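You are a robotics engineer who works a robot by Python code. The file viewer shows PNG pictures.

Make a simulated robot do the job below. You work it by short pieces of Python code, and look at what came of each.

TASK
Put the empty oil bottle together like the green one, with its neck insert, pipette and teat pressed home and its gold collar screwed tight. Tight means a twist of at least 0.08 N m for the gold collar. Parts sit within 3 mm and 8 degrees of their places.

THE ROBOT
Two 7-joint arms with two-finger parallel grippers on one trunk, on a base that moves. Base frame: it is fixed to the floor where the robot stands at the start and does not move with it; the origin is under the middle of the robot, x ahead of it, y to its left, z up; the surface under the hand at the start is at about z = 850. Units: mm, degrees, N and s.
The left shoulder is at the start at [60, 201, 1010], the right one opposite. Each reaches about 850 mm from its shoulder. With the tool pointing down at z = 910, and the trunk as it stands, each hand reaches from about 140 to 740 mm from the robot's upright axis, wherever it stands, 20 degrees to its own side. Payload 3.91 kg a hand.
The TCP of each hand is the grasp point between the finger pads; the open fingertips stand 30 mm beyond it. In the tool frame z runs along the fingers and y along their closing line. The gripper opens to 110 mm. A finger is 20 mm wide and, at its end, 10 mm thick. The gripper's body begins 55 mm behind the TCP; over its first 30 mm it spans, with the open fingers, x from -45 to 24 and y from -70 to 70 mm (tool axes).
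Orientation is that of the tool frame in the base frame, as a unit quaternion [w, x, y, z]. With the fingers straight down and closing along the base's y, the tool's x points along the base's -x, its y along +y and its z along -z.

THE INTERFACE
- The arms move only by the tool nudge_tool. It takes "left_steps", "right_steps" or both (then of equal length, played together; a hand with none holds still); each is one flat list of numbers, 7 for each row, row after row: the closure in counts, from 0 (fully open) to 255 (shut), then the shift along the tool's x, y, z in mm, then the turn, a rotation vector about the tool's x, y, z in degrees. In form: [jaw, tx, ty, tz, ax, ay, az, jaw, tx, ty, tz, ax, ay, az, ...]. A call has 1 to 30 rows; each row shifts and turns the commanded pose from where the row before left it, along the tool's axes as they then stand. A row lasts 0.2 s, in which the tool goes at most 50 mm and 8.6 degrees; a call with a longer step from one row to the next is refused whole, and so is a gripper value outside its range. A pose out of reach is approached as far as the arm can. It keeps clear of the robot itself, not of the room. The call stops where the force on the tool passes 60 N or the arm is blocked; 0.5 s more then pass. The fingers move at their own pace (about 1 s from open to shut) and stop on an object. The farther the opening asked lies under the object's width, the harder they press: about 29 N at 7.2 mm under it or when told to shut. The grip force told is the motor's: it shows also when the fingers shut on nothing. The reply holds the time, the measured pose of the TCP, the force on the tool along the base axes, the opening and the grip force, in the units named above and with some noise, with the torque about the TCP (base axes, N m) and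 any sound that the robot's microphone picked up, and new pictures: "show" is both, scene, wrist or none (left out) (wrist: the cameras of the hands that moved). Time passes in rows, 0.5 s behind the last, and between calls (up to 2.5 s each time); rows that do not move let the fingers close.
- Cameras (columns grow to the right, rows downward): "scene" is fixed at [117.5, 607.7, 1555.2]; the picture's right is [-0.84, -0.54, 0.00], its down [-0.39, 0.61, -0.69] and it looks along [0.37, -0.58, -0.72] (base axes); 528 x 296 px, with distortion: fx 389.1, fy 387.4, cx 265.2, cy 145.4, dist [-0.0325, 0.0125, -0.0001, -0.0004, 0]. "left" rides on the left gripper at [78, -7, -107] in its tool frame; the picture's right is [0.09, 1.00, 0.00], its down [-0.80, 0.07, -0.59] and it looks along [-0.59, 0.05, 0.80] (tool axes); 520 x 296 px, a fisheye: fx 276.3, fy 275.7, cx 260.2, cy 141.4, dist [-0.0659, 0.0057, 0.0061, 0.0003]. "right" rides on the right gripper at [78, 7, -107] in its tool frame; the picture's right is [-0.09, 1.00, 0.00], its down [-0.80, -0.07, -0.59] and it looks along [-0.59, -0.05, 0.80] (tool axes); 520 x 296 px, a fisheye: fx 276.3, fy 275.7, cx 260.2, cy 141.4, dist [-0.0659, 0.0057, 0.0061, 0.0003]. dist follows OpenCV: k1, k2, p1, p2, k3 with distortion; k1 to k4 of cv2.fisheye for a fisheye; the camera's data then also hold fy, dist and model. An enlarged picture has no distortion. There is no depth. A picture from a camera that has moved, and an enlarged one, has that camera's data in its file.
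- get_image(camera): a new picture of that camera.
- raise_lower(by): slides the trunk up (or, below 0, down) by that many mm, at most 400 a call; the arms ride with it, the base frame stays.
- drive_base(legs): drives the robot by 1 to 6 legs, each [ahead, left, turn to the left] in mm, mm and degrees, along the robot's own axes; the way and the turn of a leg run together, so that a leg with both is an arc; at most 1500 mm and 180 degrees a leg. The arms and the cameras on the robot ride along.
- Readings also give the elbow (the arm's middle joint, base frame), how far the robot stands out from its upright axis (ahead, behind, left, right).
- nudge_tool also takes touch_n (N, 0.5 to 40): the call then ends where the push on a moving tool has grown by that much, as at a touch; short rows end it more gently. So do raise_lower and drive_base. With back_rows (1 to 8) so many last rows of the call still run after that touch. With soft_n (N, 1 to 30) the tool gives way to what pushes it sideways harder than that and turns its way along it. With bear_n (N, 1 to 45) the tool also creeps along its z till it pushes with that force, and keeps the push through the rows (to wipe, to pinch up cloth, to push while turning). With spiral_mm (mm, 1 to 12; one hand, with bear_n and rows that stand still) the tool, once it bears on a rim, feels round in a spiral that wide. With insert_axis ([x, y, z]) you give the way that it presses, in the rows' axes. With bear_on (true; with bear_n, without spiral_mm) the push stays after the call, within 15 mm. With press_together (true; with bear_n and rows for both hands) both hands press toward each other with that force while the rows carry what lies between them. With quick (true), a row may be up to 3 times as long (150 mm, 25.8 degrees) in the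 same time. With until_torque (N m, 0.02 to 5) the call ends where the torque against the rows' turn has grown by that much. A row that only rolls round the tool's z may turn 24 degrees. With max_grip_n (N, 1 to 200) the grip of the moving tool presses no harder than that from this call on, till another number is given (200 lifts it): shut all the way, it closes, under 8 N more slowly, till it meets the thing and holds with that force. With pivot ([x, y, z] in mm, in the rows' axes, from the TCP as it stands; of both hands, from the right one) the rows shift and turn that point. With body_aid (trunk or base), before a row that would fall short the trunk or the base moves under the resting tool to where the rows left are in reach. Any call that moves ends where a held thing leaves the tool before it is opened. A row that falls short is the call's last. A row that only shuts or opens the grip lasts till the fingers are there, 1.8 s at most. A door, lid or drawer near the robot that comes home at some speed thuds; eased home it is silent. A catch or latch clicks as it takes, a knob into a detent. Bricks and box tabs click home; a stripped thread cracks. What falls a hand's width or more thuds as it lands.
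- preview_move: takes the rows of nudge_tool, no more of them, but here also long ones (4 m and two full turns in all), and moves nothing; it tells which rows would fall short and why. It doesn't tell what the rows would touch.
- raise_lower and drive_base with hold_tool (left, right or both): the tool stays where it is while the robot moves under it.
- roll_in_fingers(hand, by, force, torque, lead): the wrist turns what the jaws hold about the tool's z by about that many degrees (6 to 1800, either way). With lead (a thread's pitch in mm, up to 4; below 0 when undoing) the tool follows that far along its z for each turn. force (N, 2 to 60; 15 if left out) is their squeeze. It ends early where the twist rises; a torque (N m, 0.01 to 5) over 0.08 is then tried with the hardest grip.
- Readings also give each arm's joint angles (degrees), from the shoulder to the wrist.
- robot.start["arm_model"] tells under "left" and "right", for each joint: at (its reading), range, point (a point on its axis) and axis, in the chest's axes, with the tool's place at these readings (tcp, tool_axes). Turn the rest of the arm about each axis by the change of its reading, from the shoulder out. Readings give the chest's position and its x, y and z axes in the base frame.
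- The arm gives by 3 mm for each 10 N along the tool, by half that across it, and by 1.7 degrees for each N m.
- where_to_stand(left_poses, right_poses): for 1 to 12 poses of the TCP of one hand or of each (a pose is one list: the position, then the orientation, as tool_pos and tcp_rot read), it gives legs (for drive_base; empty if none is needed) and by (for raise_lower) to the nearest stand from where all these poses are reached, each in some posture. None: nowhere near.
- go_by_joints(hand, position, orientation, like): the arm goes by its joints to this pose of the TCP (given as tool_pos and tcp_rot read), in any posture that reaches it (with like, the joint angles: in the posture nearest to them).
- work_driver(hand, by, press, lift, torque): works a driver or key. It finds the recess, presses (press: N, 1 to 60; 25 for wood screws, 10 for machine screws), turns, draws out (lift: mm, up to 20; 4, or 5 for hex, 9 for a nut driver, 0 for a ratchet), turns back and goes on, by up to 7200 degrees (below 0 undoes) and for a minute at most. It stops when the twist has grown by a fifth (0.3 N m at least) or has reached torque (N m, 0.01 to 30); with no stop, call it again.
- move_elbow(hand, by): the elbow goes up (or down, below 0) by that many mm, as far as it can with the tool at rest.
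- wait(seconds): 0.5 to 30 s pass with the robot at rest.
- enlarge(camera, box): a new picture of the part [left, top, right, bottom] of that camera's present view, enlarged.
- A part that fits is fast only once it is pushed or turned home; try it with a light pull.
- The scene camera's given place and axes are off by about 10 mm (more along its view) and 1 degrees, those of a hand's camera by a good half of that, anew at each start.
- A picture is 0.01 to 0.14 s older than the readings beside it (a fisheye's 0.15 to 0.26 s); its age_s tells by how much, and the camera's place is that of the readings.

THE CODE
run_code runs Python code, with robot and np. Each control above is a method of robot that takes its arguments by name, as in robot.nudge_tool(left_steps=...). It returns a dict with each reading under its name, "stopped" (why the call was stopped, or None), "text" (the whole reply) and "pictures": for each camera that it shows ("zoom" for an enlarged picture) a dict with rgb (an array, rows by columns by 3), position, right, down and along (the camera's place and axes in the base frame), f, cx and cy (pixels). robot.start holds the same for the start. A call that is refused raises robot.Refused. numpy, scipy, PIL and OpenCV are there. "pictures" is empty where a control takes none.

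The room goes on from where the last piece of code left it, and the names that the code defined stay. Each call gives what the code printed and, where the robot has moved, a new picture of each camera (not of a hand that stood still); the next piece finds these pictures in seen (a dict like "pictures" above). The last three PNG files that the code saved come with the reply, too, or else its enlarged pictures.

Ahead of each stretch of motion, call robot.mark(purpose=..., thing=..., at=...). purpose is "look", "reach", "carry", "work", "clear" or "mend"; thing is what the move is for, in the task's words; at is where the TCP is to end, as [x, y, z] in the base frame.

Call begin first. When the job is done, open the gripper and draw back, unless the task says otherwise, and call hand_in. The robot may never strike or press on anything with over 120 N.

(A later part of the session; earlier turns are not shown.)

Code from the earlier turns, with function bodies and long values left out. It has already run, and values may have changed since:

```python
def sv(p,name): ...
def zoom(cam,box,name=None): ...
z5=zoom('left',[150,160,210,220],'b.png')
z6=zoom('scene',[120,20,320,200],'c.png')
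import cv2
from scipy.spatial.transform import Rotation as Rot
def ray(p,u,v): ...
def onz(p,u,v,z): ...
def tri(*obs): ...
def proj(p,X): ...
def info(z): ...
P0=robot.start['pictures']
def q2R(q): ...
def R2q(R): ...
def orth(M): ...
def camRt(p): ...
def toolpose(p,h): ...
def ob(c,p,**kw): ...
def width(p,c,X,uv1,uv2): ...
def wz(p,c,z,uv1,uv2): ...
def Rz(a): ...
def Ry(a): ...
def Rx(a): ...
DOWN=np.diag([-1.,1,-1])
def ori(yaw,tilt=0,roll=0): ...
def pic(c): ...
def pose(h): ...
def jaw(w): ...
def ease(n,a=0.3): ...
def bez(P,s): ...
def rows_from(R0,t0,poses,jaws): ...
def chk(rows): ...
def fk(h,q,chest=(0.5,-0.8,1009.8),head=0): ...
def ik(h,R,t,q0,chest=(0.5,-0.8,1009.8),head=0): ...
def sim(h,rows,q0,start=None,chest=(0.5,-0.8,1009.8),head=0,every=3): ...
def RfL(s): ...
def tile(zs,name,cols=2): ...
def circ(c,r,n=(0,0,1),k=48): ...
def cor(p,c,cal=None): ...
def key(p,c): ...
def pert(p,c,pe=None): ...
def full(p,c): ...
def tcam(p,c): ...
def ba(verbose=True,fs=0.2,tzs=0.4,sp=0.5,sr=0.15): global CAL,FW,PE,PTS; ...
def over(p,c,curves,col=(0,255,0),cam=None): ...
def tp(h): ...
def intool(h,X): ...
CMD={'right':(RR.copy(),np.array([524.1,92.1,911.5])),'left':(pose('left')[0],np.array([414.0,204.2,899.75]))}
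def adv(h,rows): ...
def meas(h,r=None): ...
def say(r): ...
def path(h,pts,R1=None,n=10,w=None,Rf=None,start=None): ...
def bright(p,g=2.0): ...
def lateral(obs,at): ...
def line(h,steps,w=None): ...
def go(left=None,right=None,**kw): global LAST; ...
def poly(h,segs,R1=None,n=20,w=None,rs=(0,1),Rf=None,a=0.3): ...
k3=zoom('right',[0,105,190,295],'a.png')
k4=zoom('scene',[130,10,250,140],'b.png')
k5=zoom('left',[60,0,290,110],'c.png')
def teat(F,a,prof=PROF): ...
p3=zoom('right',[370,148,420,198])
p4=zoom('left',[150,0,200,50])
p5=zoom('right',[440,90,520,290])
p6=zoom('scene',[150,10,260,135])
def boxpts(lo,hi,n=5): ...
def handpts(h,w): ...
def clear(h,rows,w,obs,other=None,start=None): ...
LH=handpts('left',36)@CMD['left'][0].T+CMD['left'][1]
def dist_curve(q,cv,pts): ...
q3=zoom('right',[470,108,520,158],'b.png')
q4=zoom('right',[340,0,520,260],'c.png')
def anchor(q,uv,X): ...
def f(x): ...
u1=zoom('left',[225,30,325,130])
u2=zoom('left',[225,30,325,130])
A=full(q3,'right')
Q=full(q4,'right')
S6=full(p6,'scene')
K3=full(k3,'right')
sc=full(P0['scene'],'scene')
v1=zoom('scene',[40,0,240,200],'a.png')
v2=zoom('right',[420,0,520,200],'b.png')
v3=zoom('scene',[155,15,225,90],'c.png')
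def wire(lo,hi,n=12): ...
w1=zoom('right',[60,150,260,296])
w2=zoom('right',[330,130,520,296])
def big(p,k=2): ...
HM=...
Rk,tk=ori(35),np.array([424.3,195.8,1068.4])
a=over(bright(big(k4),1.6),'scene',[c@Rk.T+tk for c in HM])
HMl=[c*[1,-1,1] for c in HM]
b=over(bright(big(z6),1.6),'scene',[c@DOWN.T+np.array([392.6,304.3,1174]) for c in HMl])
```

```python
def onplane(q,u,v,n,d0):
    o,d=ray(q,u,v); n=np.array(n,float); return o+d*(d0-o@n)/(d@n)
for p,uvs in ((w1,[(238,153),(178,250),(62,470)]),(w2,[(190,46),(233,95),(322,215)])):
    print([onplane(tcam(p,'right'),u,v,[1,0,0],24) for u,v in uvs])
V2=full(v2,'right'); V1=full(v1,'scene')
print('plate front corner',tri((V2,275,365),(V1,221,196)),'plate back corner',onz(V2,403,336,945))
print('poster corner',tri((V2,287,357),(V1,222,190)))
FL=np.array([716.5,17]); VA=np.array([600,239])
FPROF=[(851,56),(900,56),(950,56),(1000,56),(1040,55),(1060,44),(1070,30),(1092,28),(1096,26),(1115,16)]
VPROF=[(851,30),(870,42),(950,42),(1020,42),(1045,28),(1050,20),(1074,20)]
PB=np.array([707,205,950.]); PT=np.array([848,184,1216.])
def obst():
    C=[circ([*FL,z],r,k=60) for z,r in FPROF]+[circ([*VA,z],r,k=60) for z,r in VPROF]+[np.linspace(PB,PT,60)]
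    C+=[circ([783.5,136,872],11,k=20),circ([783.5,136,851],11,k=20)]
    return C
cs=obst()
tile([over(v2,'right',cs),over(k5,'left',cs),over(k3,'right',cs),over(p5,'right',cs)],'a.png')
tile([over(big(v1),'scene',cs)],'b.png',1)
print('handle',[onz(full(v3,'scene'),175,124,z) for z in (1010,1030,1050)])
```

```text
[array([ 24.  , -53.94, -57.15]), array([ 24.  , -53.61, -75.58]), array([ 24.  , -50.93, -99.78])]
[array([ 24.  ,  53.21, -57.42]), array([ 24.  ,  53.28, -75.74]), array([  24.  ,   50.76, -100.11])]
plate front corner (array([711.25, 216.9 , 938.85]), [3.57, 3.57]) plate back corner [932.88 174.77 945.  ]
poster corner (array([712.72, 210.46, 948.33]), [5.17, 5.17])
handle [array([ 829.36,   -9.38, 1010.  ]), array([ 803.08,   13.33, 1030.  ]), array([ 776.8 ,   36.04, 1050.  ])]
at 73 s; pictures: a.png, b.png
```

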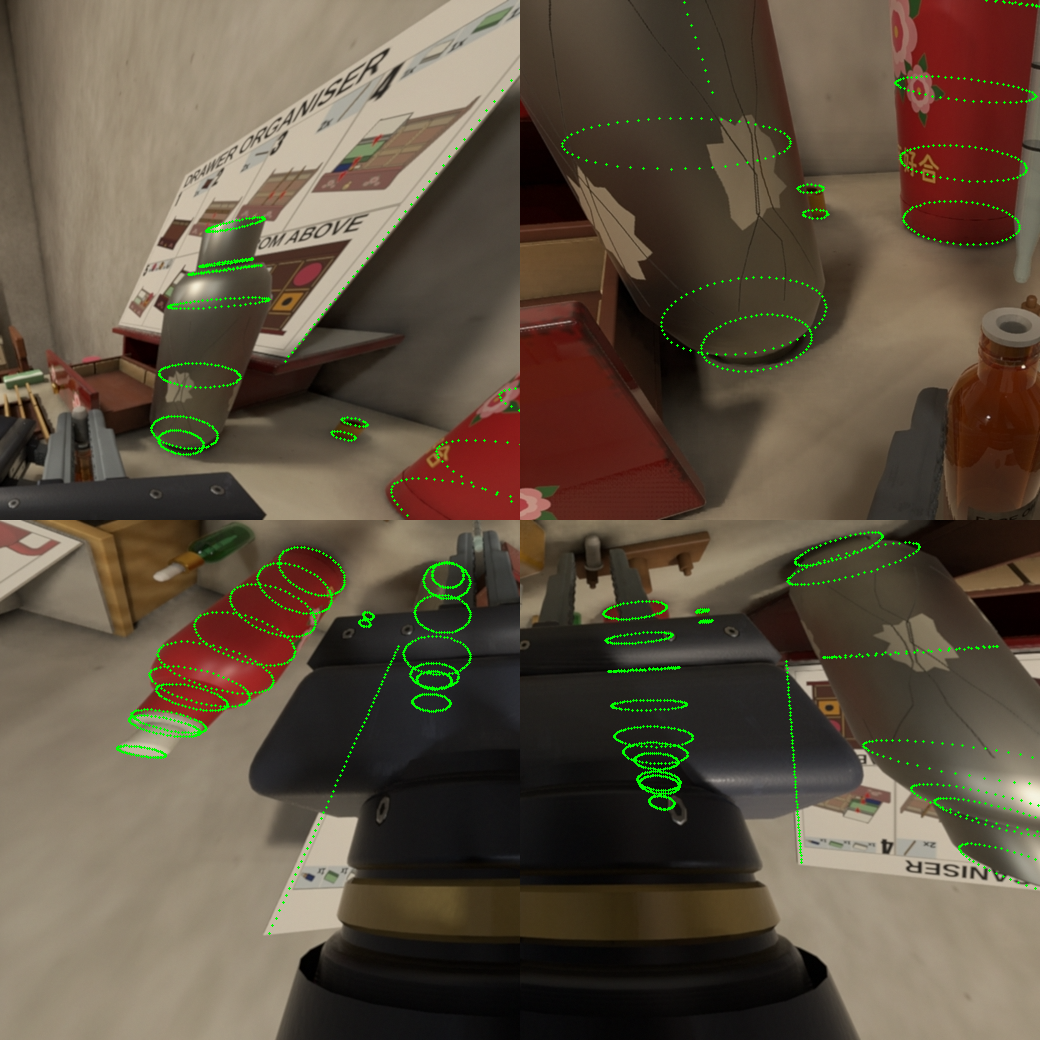

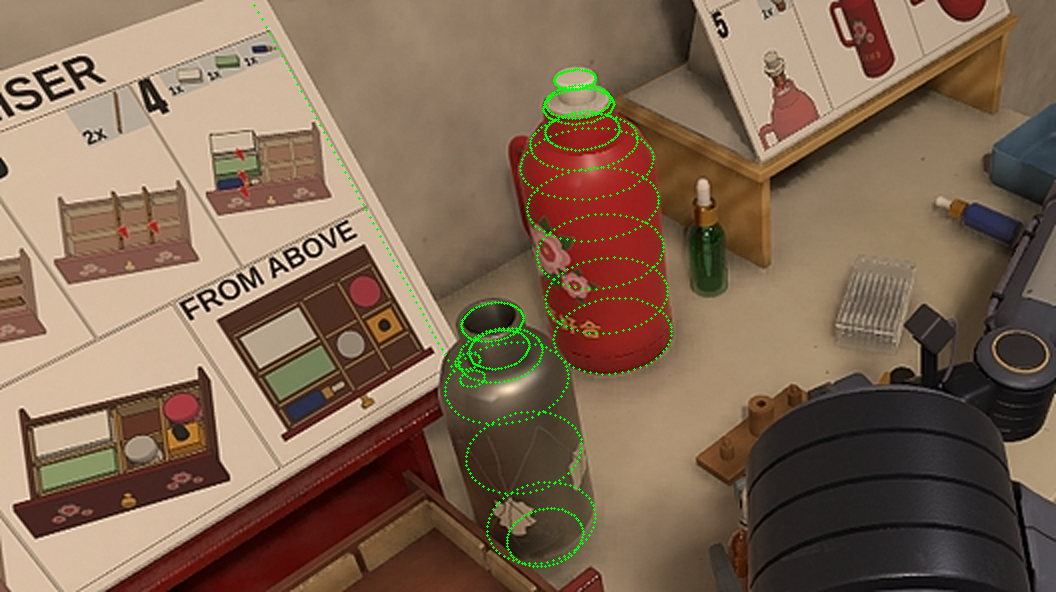

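```python
def handpts(h,w):
    s=1 if h=='right' else -1
    P=[wire([-10,w/2,-55],[10,w/2+15,10],5),wire([-10,-w/2-15,-55],[10,-w/2,10],5),wire([-10,w/2,10],[10,w/2+10,30],2),wire([-10,-w/2-10,10],[10,-w/2,30],2),
       boxpts([-24,-54,-103],[24,54,-56],7),wire([-46,-30,-105],[-24,30,-70],4),wire([66,7*s-18,-140],[104,7*s+18,-102],4)]
    for z in (-110,-135,-160): P.append(circ([0,0,z],37,k=20))
    return np.vstack(P)
FP=np.array(FPROF,float);VP=np.array(VPROF,float)+[0,1]
def revd(W,c,PR):
    r=np.hypot(W[:,0]-c[0],W[:,1]-c[1]); zs=np.linspace(PR[0,0],PR[-1,0],45); rs=np.interp(zs,PR[:,0],PR[:,1])
    d=np.hypot(np.maximum(r[:,None]-rs[None],0),np.maximum(np.abs(W[:,2:3]-zs[None])-3,0)).min(1)
    ins=(W[:,2]<PR[-1,0])&(r<np.interp(W[:,2],PR[:,0],PR[:,1])); return np.where(ins,r-np.interp(W[:,2],PR[:,0],PR[:,1]),d)
def boxd(W,o,Rb,lo,hi):
    L=(W-o)@Rb; q=np.maximum(np.array(lo)-L,L-np.array(hi)); return np.linalg.norm(np.maximum(q,0),axis=1)+np.minimum(q.max(1),0)
ez=(PT-PB)/np.linalg.norm(PT-PB); ey=Rz(-7.5)[:,1]; ey=ey-ez*(ey@ez); ey/=np.linalg.norm(ey); RPo=np.array([np.cross(ey,ez),ey,ez]).T
def cyld(W,x,y,r_,top):
    dr=np.hypot(W[:,0]-x,W[:,1]-y)-r_; dz=W[:,2]-top; return np.where((dr>0)&(dz>0),np.hypot(dr,dz),np.maximum(dr,dz))
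def dists(W):
    return {'flask':revd(W,FL,FP),'vase':revd(W,VA,VP),'poster':boxd(W,PB,RPo,[-2,0,0],[6,450,305]),
     'plate':boxd(W,np.array([705,214,930.]),Rz(-7.5),[0,0,-5],[220,400,18]),'dresser':boxd(W,np.array([705,250,851.]),Rz(-7.5),[0,0,0],[220,400,90]),
     'drawer':boxd(W,np.array([483,288,851.]),Rz(-7.5),[0,0,0],[220,300,87]),
     'handle':boxd(W,np.array([*FL,0.]),np.eye(3),[50,-20,900],[100,25,1045]),'wall':(np.array([897,112,0])-W)@Rz(-7.5)[:,0],
     'holder':cyld(W,519.3,50,11,890),'peg':cyld(W,525,92,6,882),'yellow':cyld(W,428.3,-30.4,32,907),'bottle':cyld(W,424,196,19,925),'dropper':cyld(W,424,196,9,975),'green':cyld(W,682,-93,18,975)}
def armpts(P,R):
    "spheres: wrist housing, forearm, upper arm"
    f=P[5]-P[4]; f/=np.linalg.norm(f); a=np.cross(f,R[:,2]); a/=max(np.linalg.norm(a),1e-6)
    C=[P[5]+a*k for k in (-18,0,18)]+[P[5]-f*k for k in np.linspace(40,230,8)]+[P[3]]+[P[3]+(P[1]-P[3])*k for k in (.25,.5,.75)]
    return np.array(C),np.array([41,41,41]+list(np.linspace(42,52,8))+[75,60,60,60])
def clearance(R,t,q,w,chest,head,HP=None):
    HP=handpts('right',w) if HP is None else HP
    P=fk('right',q,chest,head)[2]; C,rad=armpts(P,R)
    W=np.vstack([HP@R.T+t,C]); rr=np.r_[np.zeros(len(HP)),rad]
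    D=dists(W); return {n:float((d-rr).min()) for n,d in D.items()}
COL=np.array([783.5,136,862.])
HP=handpts('right',36)
res=[]
for roll,q0 in ((0,[-25,70,20,35,-35,60,60]),(180,[20,90,65,40,-10,-30,100])):
  for tilt in ((0,10,20,30,40) if roll==0 else (40,50,60,70)):
    for yaw in (-20,-10,0,10,20):
        R=ori(yaw,tilt,roll); t=COL-R[:,2]*21
        best=None
        for ch,hd in (((0,0,1010),0),((0,0,1040),30),((60,60,1070),30),((100,120,1070),0)):
            q,e=ik('right',R,t,q0,ch,hd)
            if e<1 and q[3]>22:
                c=clearance(R,t,q,36,ch,hd,HP); n=min(c,key=c.get); print(roll,tilt,yaw,ch,hd,q.round(),{k:round(v) for k,v in c.items() if v<30}); break
x1=zoom('scene',[280,100,528,296],'a.png')
```

```text
0 0 -20 (60, 60, 1070) 30 [ 11.  67.  12.  39. -32.  74.  52.] {'flask': -1, 'poster': 2, 'plate': 9}
0 0 -10 (60, 60, 1070) 30 [ 12.  67.  13.  39. -33.  75.  42.] {'flask': -1, 'poster': 2, 'plate': 12}
0 0 0 (60, 60, 1070) 30 [ 12.  67.  14.  39. -34.  75.  32.] {'flask': -2, 'poster': 2, 'plate': 10}
0 0 10 (60, 60, 1070) 30 [ 13.  68.  15.  39. -36.  75.  23.] {'flask': -3, 'poster': 2, 'plate': 8}
0 0 20 (60, 60, 1070) 30 [ 13.  68.  17.  39. -37.  75.  13.] {'flask': -4, 'poster': 2, 'plate': 8}
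0 10 -20 (60, 60, 1070) 30 [  8.  62.   5.  52. -36.  62.  60.] {'flask': 24, 'poster': 7, 'plate': 6}
0 10 -10 (60, 60, 1070) 30 [  9.  61.   7.  54. -37.  60.  50.] {'flask': 19, 'poster': 13, 'plate': 11}
0 10 0 (60, 60, 1070) 30 [ 11.  60.  10.  55. -38.  59.  40.] {'flask': 13, 'poster': 14, 'plate': 12}
0 10 10 (60, 60, 1070) 30 [ 13.  60.  12.  56. -39.  58.  30.] {'flask': 6, 'poster': 20, 'plate': 12}
0 10 20 (60, 60, 1070) 30 [ 15.  60.  15.  56. -40.  58.  20.] {'flask': 0, 'poster': 24, 'plate': 14, 'handle': 29}
0 20 -20 (60, 60, 1070) 30 [  2.  59.  -3.  62. -43.  51.  70.] {'flask': 25, 'vase': 13, 'poster': 10, 'plate': 2}
0 20 -10 (0, 0, 1040) 30 [  3.  73.   7.  29. -43.  66.  49.] {'flask': 19, 'vase': 21, 'poster': 4, 'plate': 11}
0 20 0 (0, 0, 1040) 30 [  4.  70.   9.  33. -42.  62.  40.] {'flask': 9, 'poster': 12, 'plate': 14}
0 20 10 (0, 0, 1040) 30 [  6.  69.  12.  36. -42.  59.  29.] {'flask': 0, 'poster': 20, 'plate': 17}
0 20 20 (0, 0, 1040) 30 [  9.  68.  15.  38. -42.  58.  18.] {'flask': -4, 'poster': 24, 'plate': 21, 'handle': 29}
0 30 -20 (0, 0, 1040) 30 [ -3.  71.  -2.  37. -48.  59.  70.] {'flask': 25, 'vase': -5, 'poster': 4, 'plate': -2}
0 30 -10 (0, 0, 1040) 30 [ -1.  67.  -1.  45. -48.  52.  62.] {'flask': 19, 'vase': 10, 'poster': 1, 'plate': 10}
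0 30 0 (0, 0, 1040) 30 [  1.  64.   2.  49. -49.  46.  53.] {'flask': 9, 'poster': 12, 'plate': 16}
0 30 10 (0, 0, 1040) 30 [  5.  62.   6.  53. -49.  42.  42.] {'flask': -4, 'poster': 20, 'plate': 21}
0 30 20 (0, 0, 1040) 30 [  9.  61.  11.  54. -48.  40.  29.] {'flask': -16, 'poster': 28, 'plate': 27, 'handle': 29}
0 40 -20 (0, 0, 1040) 30 [ -8.  70. -11.  47. -55.  51.  83.] {'flask': 25, 'vase': -26, 'poster': 2, 'plate': -6, 'dresser': 29}
0 40 -10 (0, 0, 1040) 30 [ -7.  65. -11.  55. -57.  42.  77.] {'flask': 19, 'vase': -7, 'poster': 1, 'plate': 9}
0 40 0 (0, 0, 1040) 30 [ -5.  62. -10.  60. -58.  33.  70.] {'flask': 9, 'vase': 16, 'poster': 13, 'plate': 18}
0 40 10 (0, 0, 1040) 30 [ -1.  59.  -7.  64. -58.  26.  59.] {'flask': -4, 'poster': 23, 'plate': 25}
0 40 20 (0, 0, 1040) 30 [  5.  58.   1.  65. -57.  22.  45.] {'flask': -21, 'handle': 29}
180 40 -20 (0, 0, 1040) 30 [ 19.  90.  86.  47.  36. -87.  76.] {'flask': 25, 'vase': -26, 'poster': 2, 'plate': -6, 'dresser': 29, 'yellow': 26}
180 40 -10 (0, 0, 1040) 30 [ 24.  88.  83.  55.  41. -82.  71.] {'flask': 19, 'vase': -8, 'poster': 1, 'plate': 9}
180 40 0 (0, 0, 1040) 30 [ 29.  85.  80.  60.  46. -76.  64.] {'flask': 9, 'vase': 15, 'poster': 13, 'plate': 18}
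180 40 10 (0, 0, 1040) 30 [ 32.  83.  79.  64.  51. -69.  56.] {'flask': -4, 'poster': 23, 'plate': 25}
180 40 20 (0, 0, 1040) 30 [ 36.  82.  80.  65.  57. -63.  45.] {'flask': -21, 'handle': 29}
180 50 -20 (0, 0, 1040) 30 [ 21.  91.  80.  53.  29. -86.  84.] {'flask': 28, 'vase': -44, 'poster': 2, 'plate': -6, 'dresser': 26, 'yellow': 22}
180 50 -10 (0, 0, 1040) 30 [ 26.  88.  76.  62.  33. -80.  80.] {'flask': 19, 'vase': -16, 'poster': 1, 'plate': 9}
180 50 0 (0, 0, 1040) 30 [ 31.  84.  73.  68.  38. -72.  76.] {'flask': 9, 'vase': 15, 'poster': 14, 'plate': 19}
180 50 10 (0, 0, 1010) 0 [-15. 100.  90.  25.  41. -53.  41.] {'flask': -4, 'poster': 26, 'plate': 29, 'yellow': 19}
180 50 20 (0, 0, 1010) 0 [-10.  99.  90.  30.  49. -49.  28.] {'flask': -21, 'handle': 29, 'yellow': 28}
180 60 -20 (0, 0, 1040) 30 [ 22.  93.  76.  57.  19. -87.  90.] {'vase': -50, 'poster': 3, 'plate': -6, 'dresser': 26, 'drawer': 30, 'yellow': 12}
180 60 -10 (0, 0, 1040) 30 [ 27.  89.  72.  66.  23. -80.  88.] {'flask': 19, 'vase': -15, 'poster': 9, 'plate': 9}
180 60 0 (0, 0, 1010) 0 [-16. 102.  80.  29.  27. -54.  66.] {'flask': 9, 'vase': 14, 'poster': 20, 'plate': 21, 'yellow': 10}
180 60 10 (0, 0, 1010) 0 [ -9.  99.  76.  38.  34. -48.  59.] {'flask': -4, 'yellow': 20}
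180 60 20 (0, 0, 1010) 0 [ -4.  97.  73.  42.  44. -40.  49.] {'flask': -21, 'handle': 29, 'yellow': 29}
180 70 -20 (0, 0, 1040) 30 [ 22.  95.  72.  58.   9. -88.  95.] {'vase': -51, 'poster': 24, 'plate': 1, 'dresser': 26, 'drawer': 25, 'holder': 17, 'peg': 23, 'yellow': -2}
180 70 -10 (0, 0, 1040) 30 [ 28.  92.  69.  68.  10. -81.  94.] {'flask': 21, 'vase': -15, 'poster': 28, 'plate': 10, 'holder': 18, 'peg': 26, 'yellow': 24}
180 70 0 (0, 0, 1010) 0 [-12. 103.  73.  36.  15. -53.  80.] {'flask': 9, 'vase': 22, 'plate': 25, 'holder': 12, 'peg': 19, 'yellow': -2}
180 70 10 (0, 0, 1010) 0 [ -6.  99.  68.  45.  19. -45.  78.] {'flask': -4, 'holder': 13, 'peg': 15, 'yellow': 3}
180 70 20 (0, 0, 1010) 0 [ -2.  95.  61.  49.  26. -33.  76.] {'flask': -21, 'holder': 18, 'peg': 25, 'yellow': 20}
at 73 s; pictures: a.png
```

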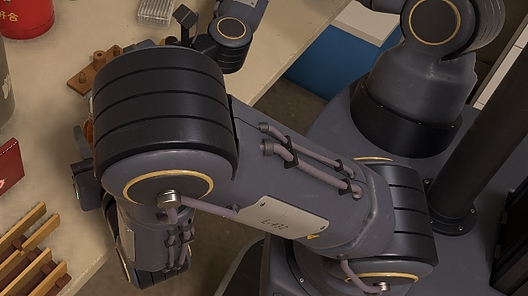

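```python
def sph(q,C,rad):
    out=[]
    for c,r_ in zip(C,rad): out.append(circ(c,r_,c-q['position'],k=50))
    return out
x2=zoom('scene',[270,10,528,170])
qn=LAST['right_joint angles']; Rn,tn,P=fk('right',qn,(2,1,1010.3)); C,rad=armpts(P,Rn); print(tn)
a=over(bright(big(x2),1.6),'scene',sph(full(x2,'scene'),C,rad))
Rn,tn,P=fk('right',[-42.4,58.8,25.5,46.1,-31.5,96.3,26.5],(2,1,1010.3)); C,rad=armpts(P,Rn); print(tn)
b=over(bright(big(k4),1.6),'scene',sph(full(k4,'scene'),C,rad))
tile([a],'a.png',1); tile([b],'b.png',1)
for z in (740,780,820): print(z,onz(sc,730/2,520/2,z),onz(sc,745/2,420/2,z),onz(sc,800/2,345/2,z))
print(LAST['text'])
```

```text
[413.61 173.79 962.94]
[ 422.24  194.29 1071.49]
740 [157.35 116.98 740.  ] [197.47 -24.1  740.  ] [ 182.48 -185.86  740.  ]
780 [155.06 141.21 780.  ] [193.22   7.04 780.  ] [ 178.97 -146.81  780.  ]
820 [152.77 165.43 820.  ] [188.96  38.17 820.  ] [ 175.45 -107.75  820.  ]
clock: 73.1
left_tool_pos: [415.5, 204.0, 901.2]
left_tcp_rot: [0.203, 0.728, -0.24, 0.609]
left_wrist_force: [-0.3, 0.0, 0.2]
left_mean force: [0.23, -0.03, 0.03]
left_torque: [0.01, -0.01, 0.0]
left_grip_width: 36.2
left_grasp_force: 17.2
left_joint angles: [29.3, 33.7, -7.7, 137.2, 108.7, 69.2, -6.2]
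left_elbow: [225.5, 383.5, 1244.8]
right_tool_pos: [414.4, 173.4, 960.8]
right_tcp_rot: [-0.381, 0.597, 0.38, 0.595]
right_wrist_force: [-0.7, -0.2, -1.0]
right_mean force: [-0.16, -0.25, 0.14]
right_torque: [-0.03, -0.04, -0.03]
right_grip_width: 11.1
right_grasp_force: 23.7
right_joint angles: [21.0, 87.4, 64.3, 119.1, -12.9, -34.0, 96.9]
right_elbow: [375.4, -318.2, 983.6]
right joints allow a turn about the tool's z of: [130.0, -360.0]
trunk travel left (down, up): [-454.0, 136.0]
robot x, y, heading: [1.6, -0.6, 0.1]
stands out: [457.0, 287.0, 459.0, 382.0]
chest position: [0.6, 0.0, 1009.7]
chest axes: [[1.0, 0.0, -0.0019], [0.0, 1.0, -0.0007], [0.0019, 0.0007, 1.0]]
at 73 s; pictures: a.png, b.png
```

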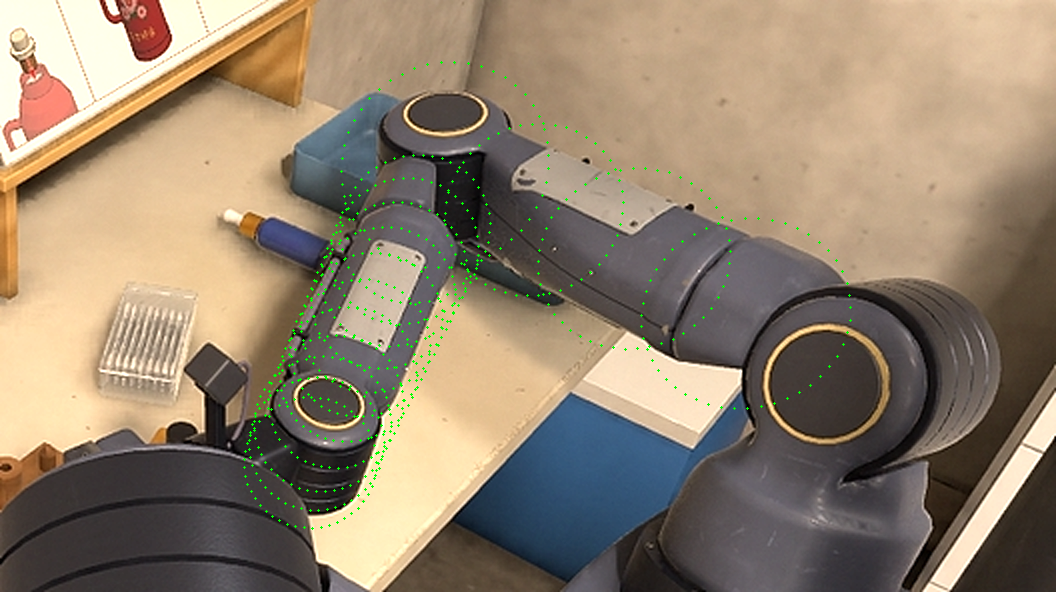

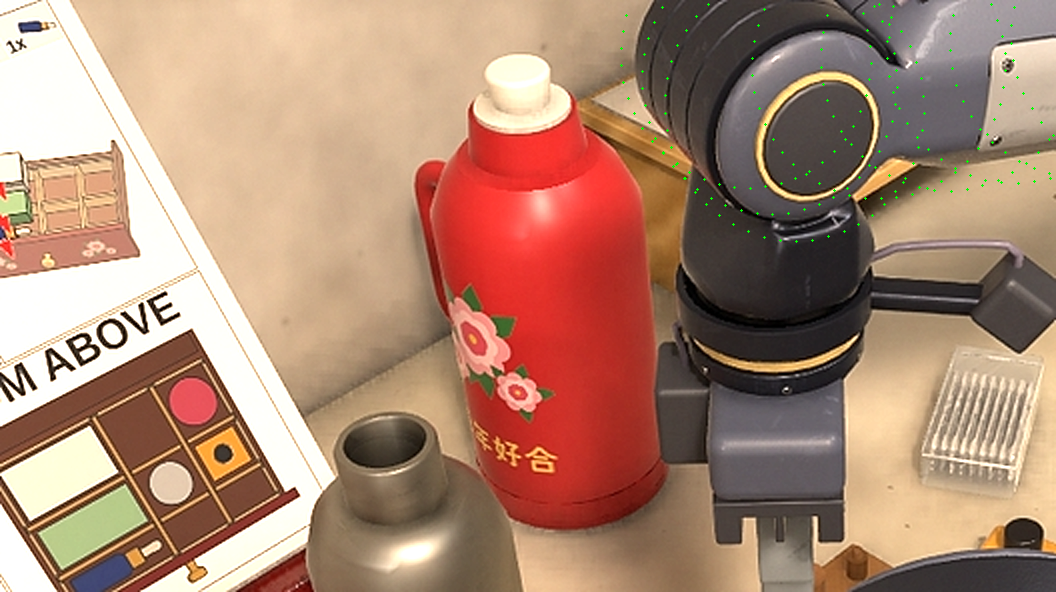

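```python
CH=(1.5,0.5,1010)
def simclear(rows,q0,w,start,every=3,thr=28):
    R,t=start; q=np.array(q0); A=np.array(rows).reshape(-1,7); HP=handpts('right',w); worst={}
    for i,a in enumerate(A):
        t=t+R@a[1:4]; R=R@Rot.from_rotvec(np.radians(a[4:])).as_matrix(); q,e=ik('right',R,t,q,CH,0)
        c=clearance(R,t,q,w,CH,0,HP); W=HP@R.T+t; c['left']=np.linalg.norm(W[:,None]-LH[None],axis=2).min(); c['table']=W[:,2].min()-851
        for k,v in c.items(): worst[k]=min(worst.get(k,1e9),v)
        if i%every==0 or i==len(A)-1: print(i,t.round(),q.round(),round(e,1),'elb z',fk('right',q,CH)[2][3][2].round(),{k:round(v) for k,v in c.items() if v<thr})
    print('worst',{k:round(v) for k,v in worst.items() if v<thr}); return q,(R,t)
LH=handpts('left',36)@CMD['left'][0].T+CMD['left'][1]
save=CMD['right']
for TAU in (58,62):
    CMD['right']=(save[0],save[1]-[0,0,2.4])
    RC=ori(-1.5,TAU,180); gC=np.array([783.5,136,866])-22*RC[:,2]
    t=CMD['right'][1].copy(); d0=CMD['right'][0][:,2]
    midC=np.array([690,126,918.])
    rowsA=poly('right',[[t-22*d0],[t-75*d0+[0,0,10],[500,85,975],[590,110,950]],[[640,122,934],midC]],RC,n=22,rs=(0.08,0.75),w=36)
    print(chk(rowsA)); st=CMD['right']
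    q,e=simclear(rowsA,LAST['right_joint angles'],36,st)
    CMD['right']=e
    rowsB=poly('right',[[[715,136,908],gC-25*RC[:,2],gC]],RC,n=12,w=36)
    q,e=simclear(rowsB,q,36,e,every=2)
CMD['right']=save
a=np.array(rowsA).reshape(-1,7)
print(robot.preview_move(right_steps=rowsA+rows_from(RC,midC,[(RC,gC)],[jaw(36)]))['text'])
```

```text
(22, np.float64(20.2), np.float64(7.9))
0 [414. 172. 958.] [ 21.  88.  64. 119. -14. -34.  97.] 0.0 elb z 979.0 {'bottle': 23, 'dropper': 9}
3 [403. 141. 961.] [ 26.  85.  64. 125. -13. -36.  97.] 0.0 elb z 986.0 {'dropper': 22}
6 [445. 108. 967.] [ 24.  77.  65. 126.   2. -48.  98.] 0.0 elb z 1036.0 {}
9 [504. 100. 965.] [ 13.  73.  65. 117.  23. -66.  97.] 0.0 elb z 1076.0 {}
12 [564. 104. 956.] [  1.  76.  65.  98.  39. -79.  94.] 0.0 elb z 1084.0 {}
15 [621. 117. 940.] [ -6.  81.  63.  78.  43. -80.  89.] 0.0 elb z 1071.0 {'vase': 26}
18 [670. 124. 924.] [ -8.  85.  62.  65.  43. -73.  84.] 0.0 elb z 1055.0 {'flask': 24, 'vase': 16}
21 [690. 126. 918.] [-10.  87.  62.  60.  43. -69.  81.] 0.0 elb z 1048.0 {'flask': 21, 'vase': 14}
worst {'flask': 21, 'vase': 14, 'bottle': 23, 'dropper': 9}
0 [692. 127. 917.] [-10.  87.  62.  59.  43. -69.  81.] 0.0 elb z 1047.0 {'flask': 21, 'vase': 13}
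2 [704. 131. 912.] [-11.  88.  62.  55.  43. -67.  80.] 0.0 elb z 1042.0 {'flask': 22, 'vase': 9}
4 [720. 134. 904.] [-13.  90.  62.  48.  43. -64.  77.] 0.0 elb z 1034.0 {'flask': 16, 'vase': 10, 'poster': 25}
6 [736. 136. 895.] [-14.  93.  62.  42.  43. -60.  75.] 0.0 elb z 1026.0 {'flask': 12, 'vase': 17, 'poster': 16, 'plate': 23, 'table': 20}
8 [752. 137. 886.] [-17.  95.  62.  35.  44. -57.  72.] 0.0 elb z 1017.0 {'flask': 11, 'vase': 13, 'poster': 14, 'plate': 21, 'table': 10}
10 [763. 137. 879.] [-18.  97.  62.  28.  45. -54.  69.] 0.0 elb z 1010.0 {'flask': 11, 'vase': 9, 'poster': 14, 'plate': 19, 'table': 3}
11 [765. 136. 878.] [-19.  97.  63.  27.  45. -53.  69.] 0.0 elb z 1009.0 {'flask': 11, 'vase': 9, 'poster': 14, 'plate': 19, 'table': 2}
worst {'flask': 11, 'vase': 9, 'poster': 14, 'plate': 19, 'table': 2}
(22, np.float64(20.2), np.float64(7.7))
0 [414. 172. 958.] [ 21.  88.  64. 119. -14. -34.  97.] 0.0 elb z 979.0 {'bottle': 23, 'dropper': 9}
3 [403. 141. 961.] [ 26.  85.  64. 125. -13. -36.  97.] 0.0 elb z 985.0 {'dropper': 22}
6 [445. 108. 967.] [ 24.  78.  65. 126.   1. -49.  97.] 0.0 elb z 1030.0 {}
9 [504. 100. 965.] [ 14.  75.  66. 117.  20. -68.  97.] 0.0 elb z 1064.0 {}
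12 [564. 104. 956.] [  2.  78.  65.  99.  33. -81.  95.] 0.0 elb z 1071.0 {}
15 [621. 117. 940.] [ -5.  83.  64.  80.  37. -82.  90.] 0.0 elb z 1059.0 {'vase': 26}
18 [670. 124. 924.] [ -7.  87.  63.  67.  36. -74.  86.] 0.0 elb z 1044.0 {'flask': 24, 'vase': 16}
21 [690. 126. 918.] [ -8.  88.  63.  62.  36. -70.  84.] 0.0 elb z 1038.0 {'flask': 21, 'vase': 14}
worst {'flask': 21, 'vase': 14, 'bottle': 23, 'dropper': 9}
0 [692. 127. 917.] [ -9.  88.  62.  61.  36. -70.  84.] 0.0 elb z 1037.0 {'flask': 21, 'vase': 13}
2 [704. 131. 912.] [-10.  90.  62.  57.  36. -68.  83.] 0.0 elb z 1032.0 {'flask': 24, 'vase': 9}
4 [719. 134. 903.] [-11.  92.  62.  51.  36. -64.  81.] 0.0 elb z 1025.0 {'flask': 18, 'vase': 9, 'poster': 28}
6 [735. 136. 894.] [-13.  94.  62.  45.  36. -61.  79.] 0.0 elb z 1017.0 {'flask': 13, 'vase': 15, 'poster': 19, 'plate': 24, 'table': 20}
8 [750. 137. 884.] [-15.  96.  62.  38.  37. -57.  77.] 0.0 elb z 1009.0 {'flask': 11, 'vase': 17, 'poster': 18, 'plate': 21, 'table': 10}
10 [762. 137. 877.] [-17.  97.  63.  32.  37. -54.  75.] 0.0 elb z 1003.0 {'flask': 11, 'vase': 13, 'poster': 18, 'plate': 20, 'table': 3}
11 [764. 137. 876.] [-17.  98.  63.  31.  38. -53.  75.] 0.0 elb z 1002.0 {'flask': 11, 'vase': 12, 'poster': 18, 'plate': 19, 'table': 2}
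worst {'flask': 11, 'vase': 8, 'poster': 18, 'plate': 19, 'table': 2}
every row is in reach
at 73 s; pictures: scene
```

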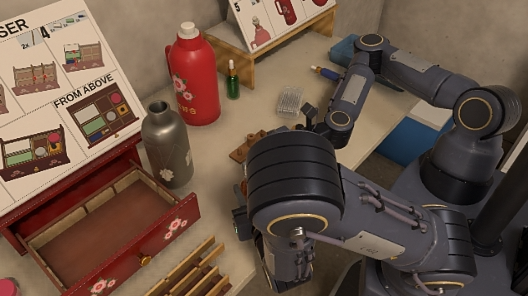

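```python
save=CMD['right']; TAU=63
CMD['right']=(save[0],save[1]-[0,0,2.4])
RC=ori(-1.0,TAU,180); RM=ori(8,TAU,180); gC=np.array([783.5,136,866])-22*RC[:,2]
t=CMD['right'][1].copy(); d0=CMD['right'][0][:,2]
midC=np.array([700,130,908.])
def planA():
    t=CMD['right'][1].copy()
    return poly('right',[[t-22*d0],[t-70*d0+[0,0,10],[500,95,975],[600,115,945]],[[650,125,930],midC]],RM,n=24,rs=(0.08,0.8),w=36)
rowsA=planA()
q,e=simclear(rowsA,LAST['right_joint angles'],36,CMD['right'],every=4)
CMD['right']=e
rowsB=poly('right',[[gC-25*RC[:,2],gC]],RC,n=12,w=36)
q,e=simclear(rowsB,q,36,e,every=2)
CMD['right']=save
```

```text
0 [414. 173. 958.] [ 21.  88.  64. 119. -14. -34.  97.] 0.0 elb z 979.0 {'bottle': 23, 'dropper': 9}
4 [408. 132. 964.] [ 27.  84.  64. 126. -12. -36.  97.] 0.0 elb z 993.0 {'dropper': 25}
8 [476. 108. 966.] [ 22.  75.  64. 121.   5. -47.  98.] 0.0 elb z 1048.0 {}
12 [551. 108. 957.] [ 10.  74.  62. 107.  25. -62.  95.] 0.0 elb z 1080.0 {}
16 [623. 119. 938.] [ -1.  79.  60.  85.  37. -69.  90.] 0.0 elb z 1074.0 {}
20 [684. 128. 915.] [ -5.  84.  58.  69.  37. -61.  84.] 0.0 elb z 1052.0 {'flask': 26, 'vase': 24}
23 [700. 130. 908.] [ -6.  86.  58.  64.  37. -58.  82.] 0.0 elb z 1045.0 {'flask': 16, 'vase': 25}
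worst {'flask': 16, 'vase': 24, 'yellow': 26, 'bottle': 23, 'dropper': 8}
0 [701. 130. 907.] [ -6.  86.  58.  63.  37. -58.  82.] 0.0 elb z 1044.0 {'flask': 16, 'vase': 25}
2 [712. 132. 902.] [ -7.  88.  58.  59.  37. -58.  82.] 0.0 elb z 1039.0 {'flask': 12, 'vase': 22}
4 [725. 134. 896.] [ -9.  90.  58.  54.  38. -57.  81.] 0.0 elb z 1032.0 {'flask': 9, 'vase': 19, 'table': 22}
6 [739. 135. 889.] [-12.  92.  58.  47.  38. -56.  80.] 0.0 elb z 1024.0 {'flask': 8, 'vase': 21, 'poster': 25, 'plate': 28, 'table': 15}
8 [752. 136. 882.] [-14.  94.  58.  40.  39. -54.  79.] 0.0 elb z 1016.0 {'flask': 9, 'vase': 25, 'poster': 22, 'plate': 23, 'table': 8}
10 [762. 136. 877.] [-16.  96.  58.  34.  39. -52.  78.] 0.0 elb z 1009.0 {'flask': 10, 'vase': 16, 'poster': 21, 'plate': 20, 'table': 3}
11 [764. 136. 876.] [-17.  97.  58.  33.  39. -52.  77.] 0.0 elb z 1008.0 {'flask': 10, 'vase': 15, 'poster': 20, 'plate': 20, 'table': 2}
worst {'flask': 8, 'vase': 15, 'poster': 20, 'plate': 20, 'table': 2}
at 73 s; pictures: none, as the robot has not moved
```

```python
r=go(right=[255,-2.2,0,0,0,0,0, 255,-1.6,0,0,0,0,0, 255,0,0,0,0,0,0, 255,1.0,0,0,0,0,0, jaw(36),0,0,0,0,0,0])
robot.mark(purpose='reach',thing='gold collar',at=[float(x) for x in gC])
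rowsA=planA()+[jaw(36),0,0,0,0,0,0]
r=go(right=rowsA)
y1=zoom('left',[130,0,330,120],'a.png'); y2=zoom('scene',[120,50,280,190],'b.png'); y3=zoom('right',[215,10,315,110],'c.png')
```

```text
clock: 74.6
left_tool_pos: [415.5, 203.9, 901.2]
left_tcp_rot: [0.203, 0.728, -0.241, 0.609]
left_wrist_force: [-0.8, 0.8, 1.0]
left_torque: [0.01, 0.03, 0.0]
left_grip_width: 36.2
left_grasp_force: 17.1
left_joint angles: [29.3, 33.7, -7.7, 137.2, 108.7, 69.2, -6.2]
right_tool_pos: [414.2, 175.2, 958.9]
right_tcp_rot: [-0.383, 0.596, 0.379, 0.595]
right_wrist_force: [-0.2, 0.8, -0.4]
right_torque: [-0.01, 0.01, 0.0]
right_grip_width: 36.2
right_grasp_force: 0.0
right_joint angles: [21.3, 88.3, 64.2, 119.0, -13.9, -33.9, 96.7]
robot x, y, heading: [1.6, -0.6, 0.1]
right cmd [414.74 174.47 957.9 ] meas-cmd [-0.18  0.48  0.1 ] [0.27 0.14 0.22]
clock: 79.7
left_tool_pos: [415.5, 204.3, 901.0]
left_tcp_rot: [0.203, 0.728, -0.242, 0.608]
left_wrist_force: [0.5, 0.4, 0.3]
left_torque: [-0.02, 0.02, 0.0]
left_grip_width: 36.2
left_grasp_force: 16.8
left_joint angles: [29.3, 33.7, -7.7, 137.3, 108.7, 69.2, -6.3]
right_tool_pos: [700.0, 129.2, 908.3]
right_tcp_rot: [-0.037, 0.852, 0.058, 0.52]
right_wrist_force: [-0.6, -0.4, 0.8]
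right_torque: [0.02, -0.01, -0.01]
right_grip_width: 36.2
right_grasp_force: 0.0
right_joint angles: [-6.0, 84.4, 56.0, 64.9, 38.9, -57.8, 84.1]
robot x, y, heading: [1.6, -0.6, 0.1]
right cmd [700. 130. 908.] meas-cmd [ 0.27 -0.05 -0.77] [ 0.12  0.21 -0.01]
at 80 s; pictures: scene, right, a.png, b.png, c.png
```

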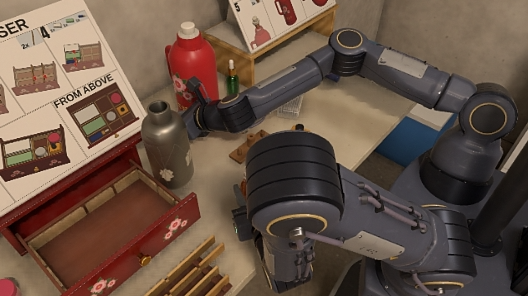

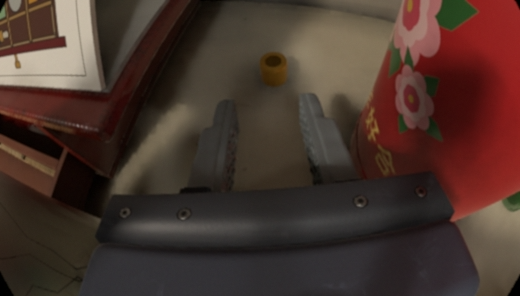

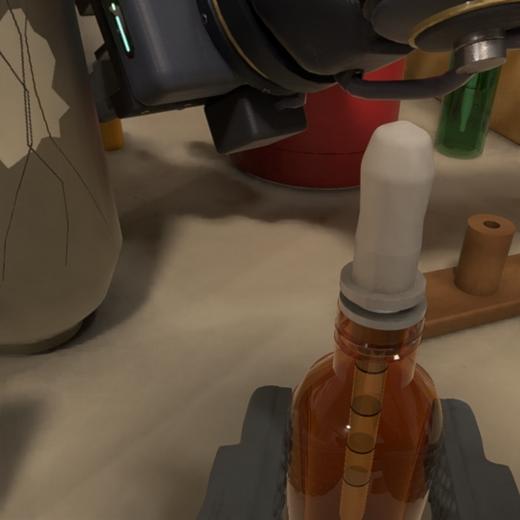

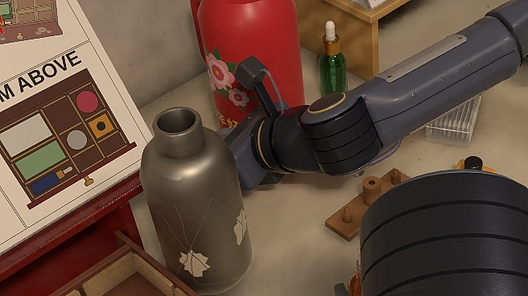

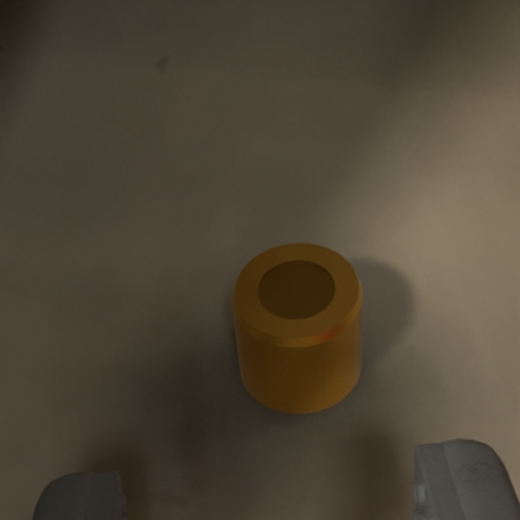

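```python
Y=full(y3,'right')
print(tri((Y,297,290),(full(q3,'right'),271,243),(full(p4,'left'),150,18)))
for z in (870,872,874): print(z,onz(Y,297,290,z),wz(y3,'right',z,(258,291),(336,289)),wz(y3,'right',z-1.5,(233,300),(363,294)))
print('base',onz(Y,301,366,851),wz(y3,'right',851,(240,370),(361,364)))
Ct=onz(Y,297,290,872)
pr=seen['right']; cs=obst()+[np.linspace([705,214,948],[923,185,948],40),np.linspace([705,214,935],[923,185,935],40)]
tile([over(bright(big(pr),1.6),'right',cs)],'a.png',1)
tile([over(bright(y3,1.6),'right',[circ(Ct,6.5),circ(Ct-[0,0,1.2],11),circ([Ct[0],Ct[1],851],11)])],'b.png',1)
```

```text
(array([784.99, 136.08, 871.66]), [1.15, 1.35, 1.73])
870 [788.11 136.33 870.  ] 13.250029118090744 22.20853018798764
872 [786.25 136.13 872.  ] 13.08466965363197 21.933939393818587
874 [784.38 135.92 874.  ] 12.919310189173226 21.6593485996495
base [787.58 136.29 851.  ] 22.17246920949388
at 80 s; pictures: a.png, b.png
```

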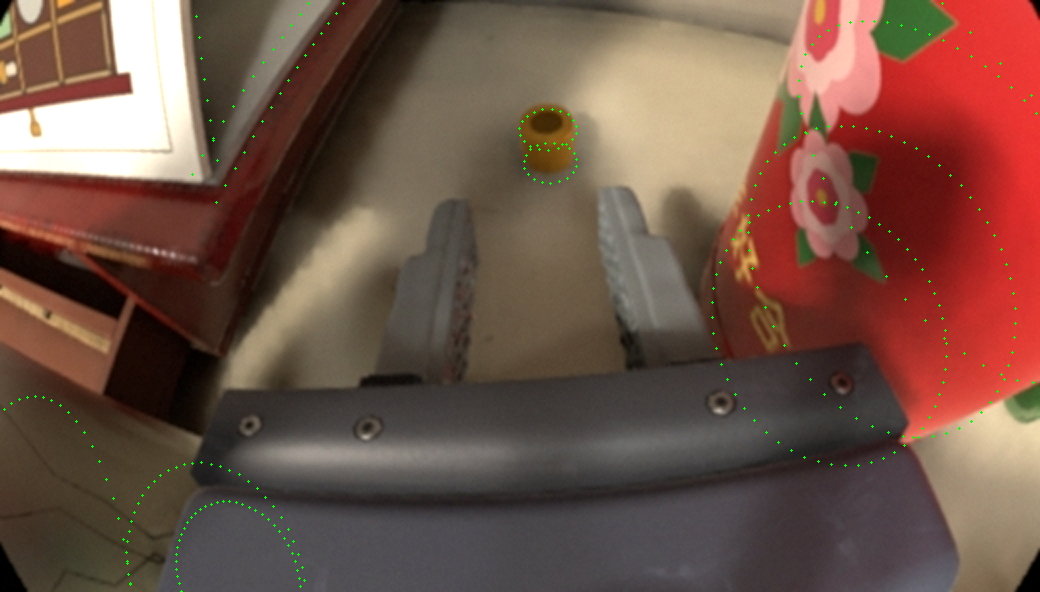

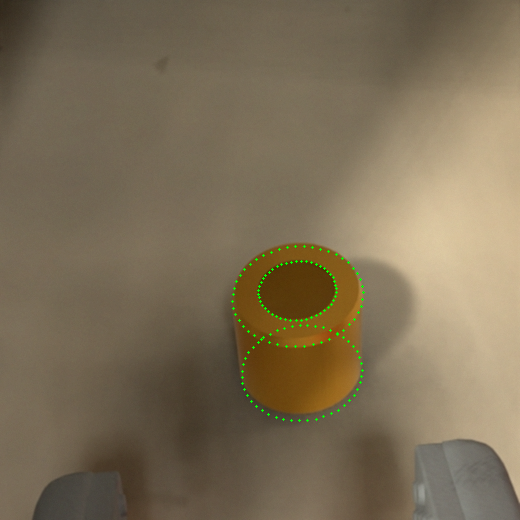

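```python
RC=ori(-2.5,TAU,180); gC=np.array([787.2,136.2,866.5])-22*RC[:,2]
rowsB=poly('right',[[gC-28*RC[:,2]+[0,2,0],gC]],RC,n=14,w=36,rs=(0,0.7),a=0.2)
q,e=simclear(rowsB,LAST['right_joint angles'],36,CMD['right'],every=2)
pv=robot.preview_move(right_steps=rowsB)['text']; print(pv)
if 'every row' in pv:
    r=go(right=rowsB+[jaw(36),0,0,0,0,0,0]*2,touch_n=3)
y4=zoom('right',[220,65,320,165],'a.png'); y5=zoom('left',[130,0,330,120],'b.png'); y6=zoom('scene',[120,50,280,190],'c.png')
```

```text
0 [702. 130. 907.] [ -7.  85.  56.  63.  39. -57.  84.] 0.0 elb z 1051.0 {'flask': 16, 'vase': 24}
2 [711. 133. 903.] [ -8.  87.  56.  59.  39. -57.  83.] 0.0 elb z 1046.0 {'flask': 13, 'vase': 21}
4 [723. 135. 898.] [-11.  89.  55.  53.  39. -58.  83.] 0.0 elb z 1039.0 {'flask': 13, 'vase': 15, 'table': 24}
6 [734. 136. 893.] [-13.  91.  55.  47.  40. -58.  83.] 0.0 elb z 1032.0 {'flask': 13, 'vase': 15, 'poster': 21, 'plate': 26, 'table': 19}
8 [745. 137. 888.] [-16.  93.  55.  40.  40. -57.  82.] 0.0 elb z 1024.0 {'flask': 13, 'vase': 17, 'poster': 18, 'plate': 21, 'table': 14}
10 [756. 138. 882.] [-17.  95.  56.  34.  41. -55.  80.] 0.0 elb z 1016.0 {'flask': 13, 'vase': 12, 'poster': 16, 'plate': 18, 'table': 9}
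12 [766. 137. 877.] [-19.  97.  56.  29.  42. -52.  77.] 0.0 elb z 1010.0 {'flask': 12, 'vase': 9, 'poster': 17, 'plate': 18, 'table': 4}
13 [768. 137. 876.] [-19.  97.  56.  28.  42. -52.  77.] 0.0 elb z 1009.0 {'flask': 12, 'vase': 8, 'poster': 17, 'plate': 18, 'table': 3}
worst {'flask': 12, 'vase': 8, 'poster': 16, 'plate': 18, 'table': 3}
every row is in reach
clock: 82.5
left_tool_pos: [415.6, 204.2, 901.0]
left_tcp_rot: [0.203, 0.728, -0.242, 0.608]
left_wrist_force: [-0.3, 1.1, -0.9]
left_torque: [0.02, 0.0, -0.04]
left_grip_width: 36.2
left_grasp_force: 16.8
left_joint angles: [29.3, 33.7, -7.7, 137.3, 108.7, 69.2, -6.3]
right_tool_pos: [739.2, 136.3, 889.7]
right_tcp_rot: [0.007, 0.854, -0.015, 0.52]
right_wrist_force: [-1.0, -2.5, -0.3]
right_torque: [0.11, -0.03, 0.13]
right_grip_width: 36.2
right_grasp_force: 0.0
right_joint angles: [-14.6, 91.7, 55.2, 44.0, 40.5, -58.4, 82.9]
robot x, y, heading: [1.6, -0.6, 0.1]
stopped in row 10 (right hand): the force on the tool changed by as much as was asked; the commanded pose now lies on the row's line, as far along as the tool got
right cmd reset; was [767.62 137.06 876.49]
right cmd [740.37 137.54 889.12] meas-cmd [0. 0. 0.] [0.24 0.35 0.62]
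at 83 s; pictures: scene, right, a.png, b.png, c.png
```

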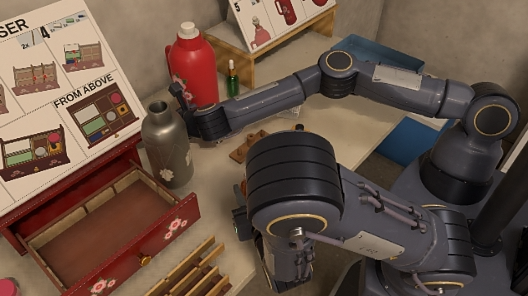

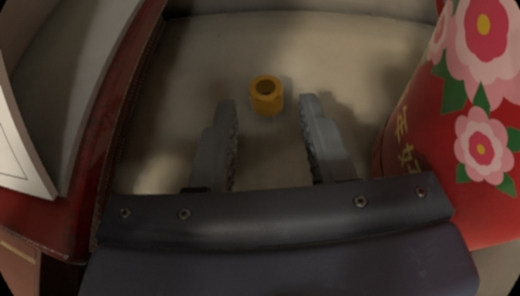

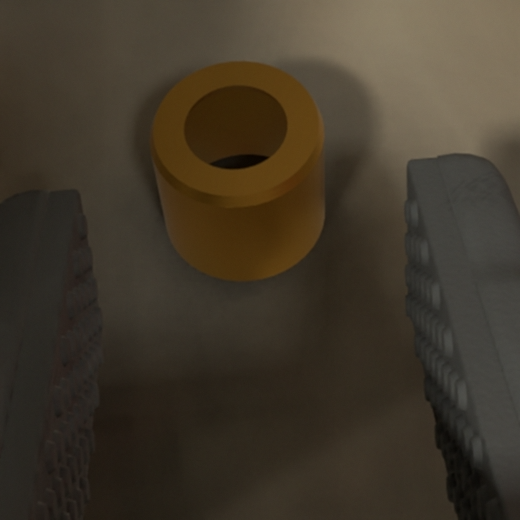

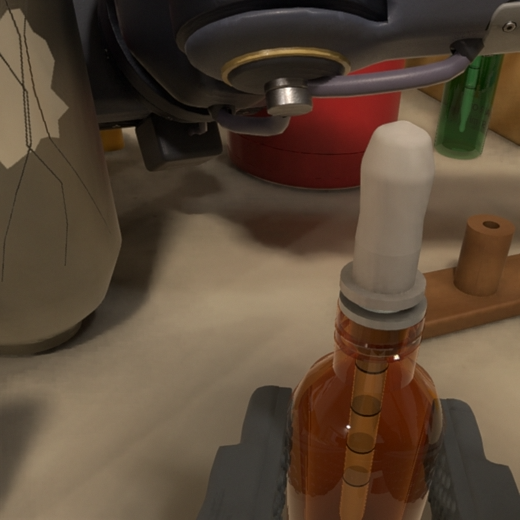

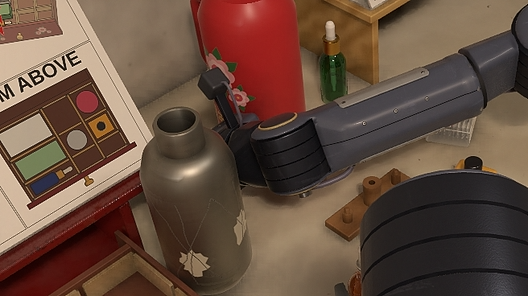

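```python
y7=zoom('right',[0,150,140,296]); y8=zoom('right',[0,0,200,200]); y9=zoom('right',[350,60,520,290])
cs=obst()+[np.linspace([680,217,948],[923,185,948],40),np.linspace([680,217,935],[923,185,935],40)]
tile([over(bright(y7,2.5),'right',cs),over(bright(y8,2.5),'right',cs),over(bright(y9,2),'right',cs),over(bright(v2,1.5),'right',cs)],'a.png')
print(tri((full(pr,'right'),105,141),(full(v2,'right'),275,372)))
print(tri((full(pr,'right'),105,91),(full(v2,'right'),287,357),(full(seen['right'],'right'),57,200)))
```

```text
(array([677.7 , 197.39, 944.39]), [0.06, 0.06])
(array([695.72, 199.47, 956.72]), [1.95, 0.8, 1.15])
at 83 s; pictures: a.png
```

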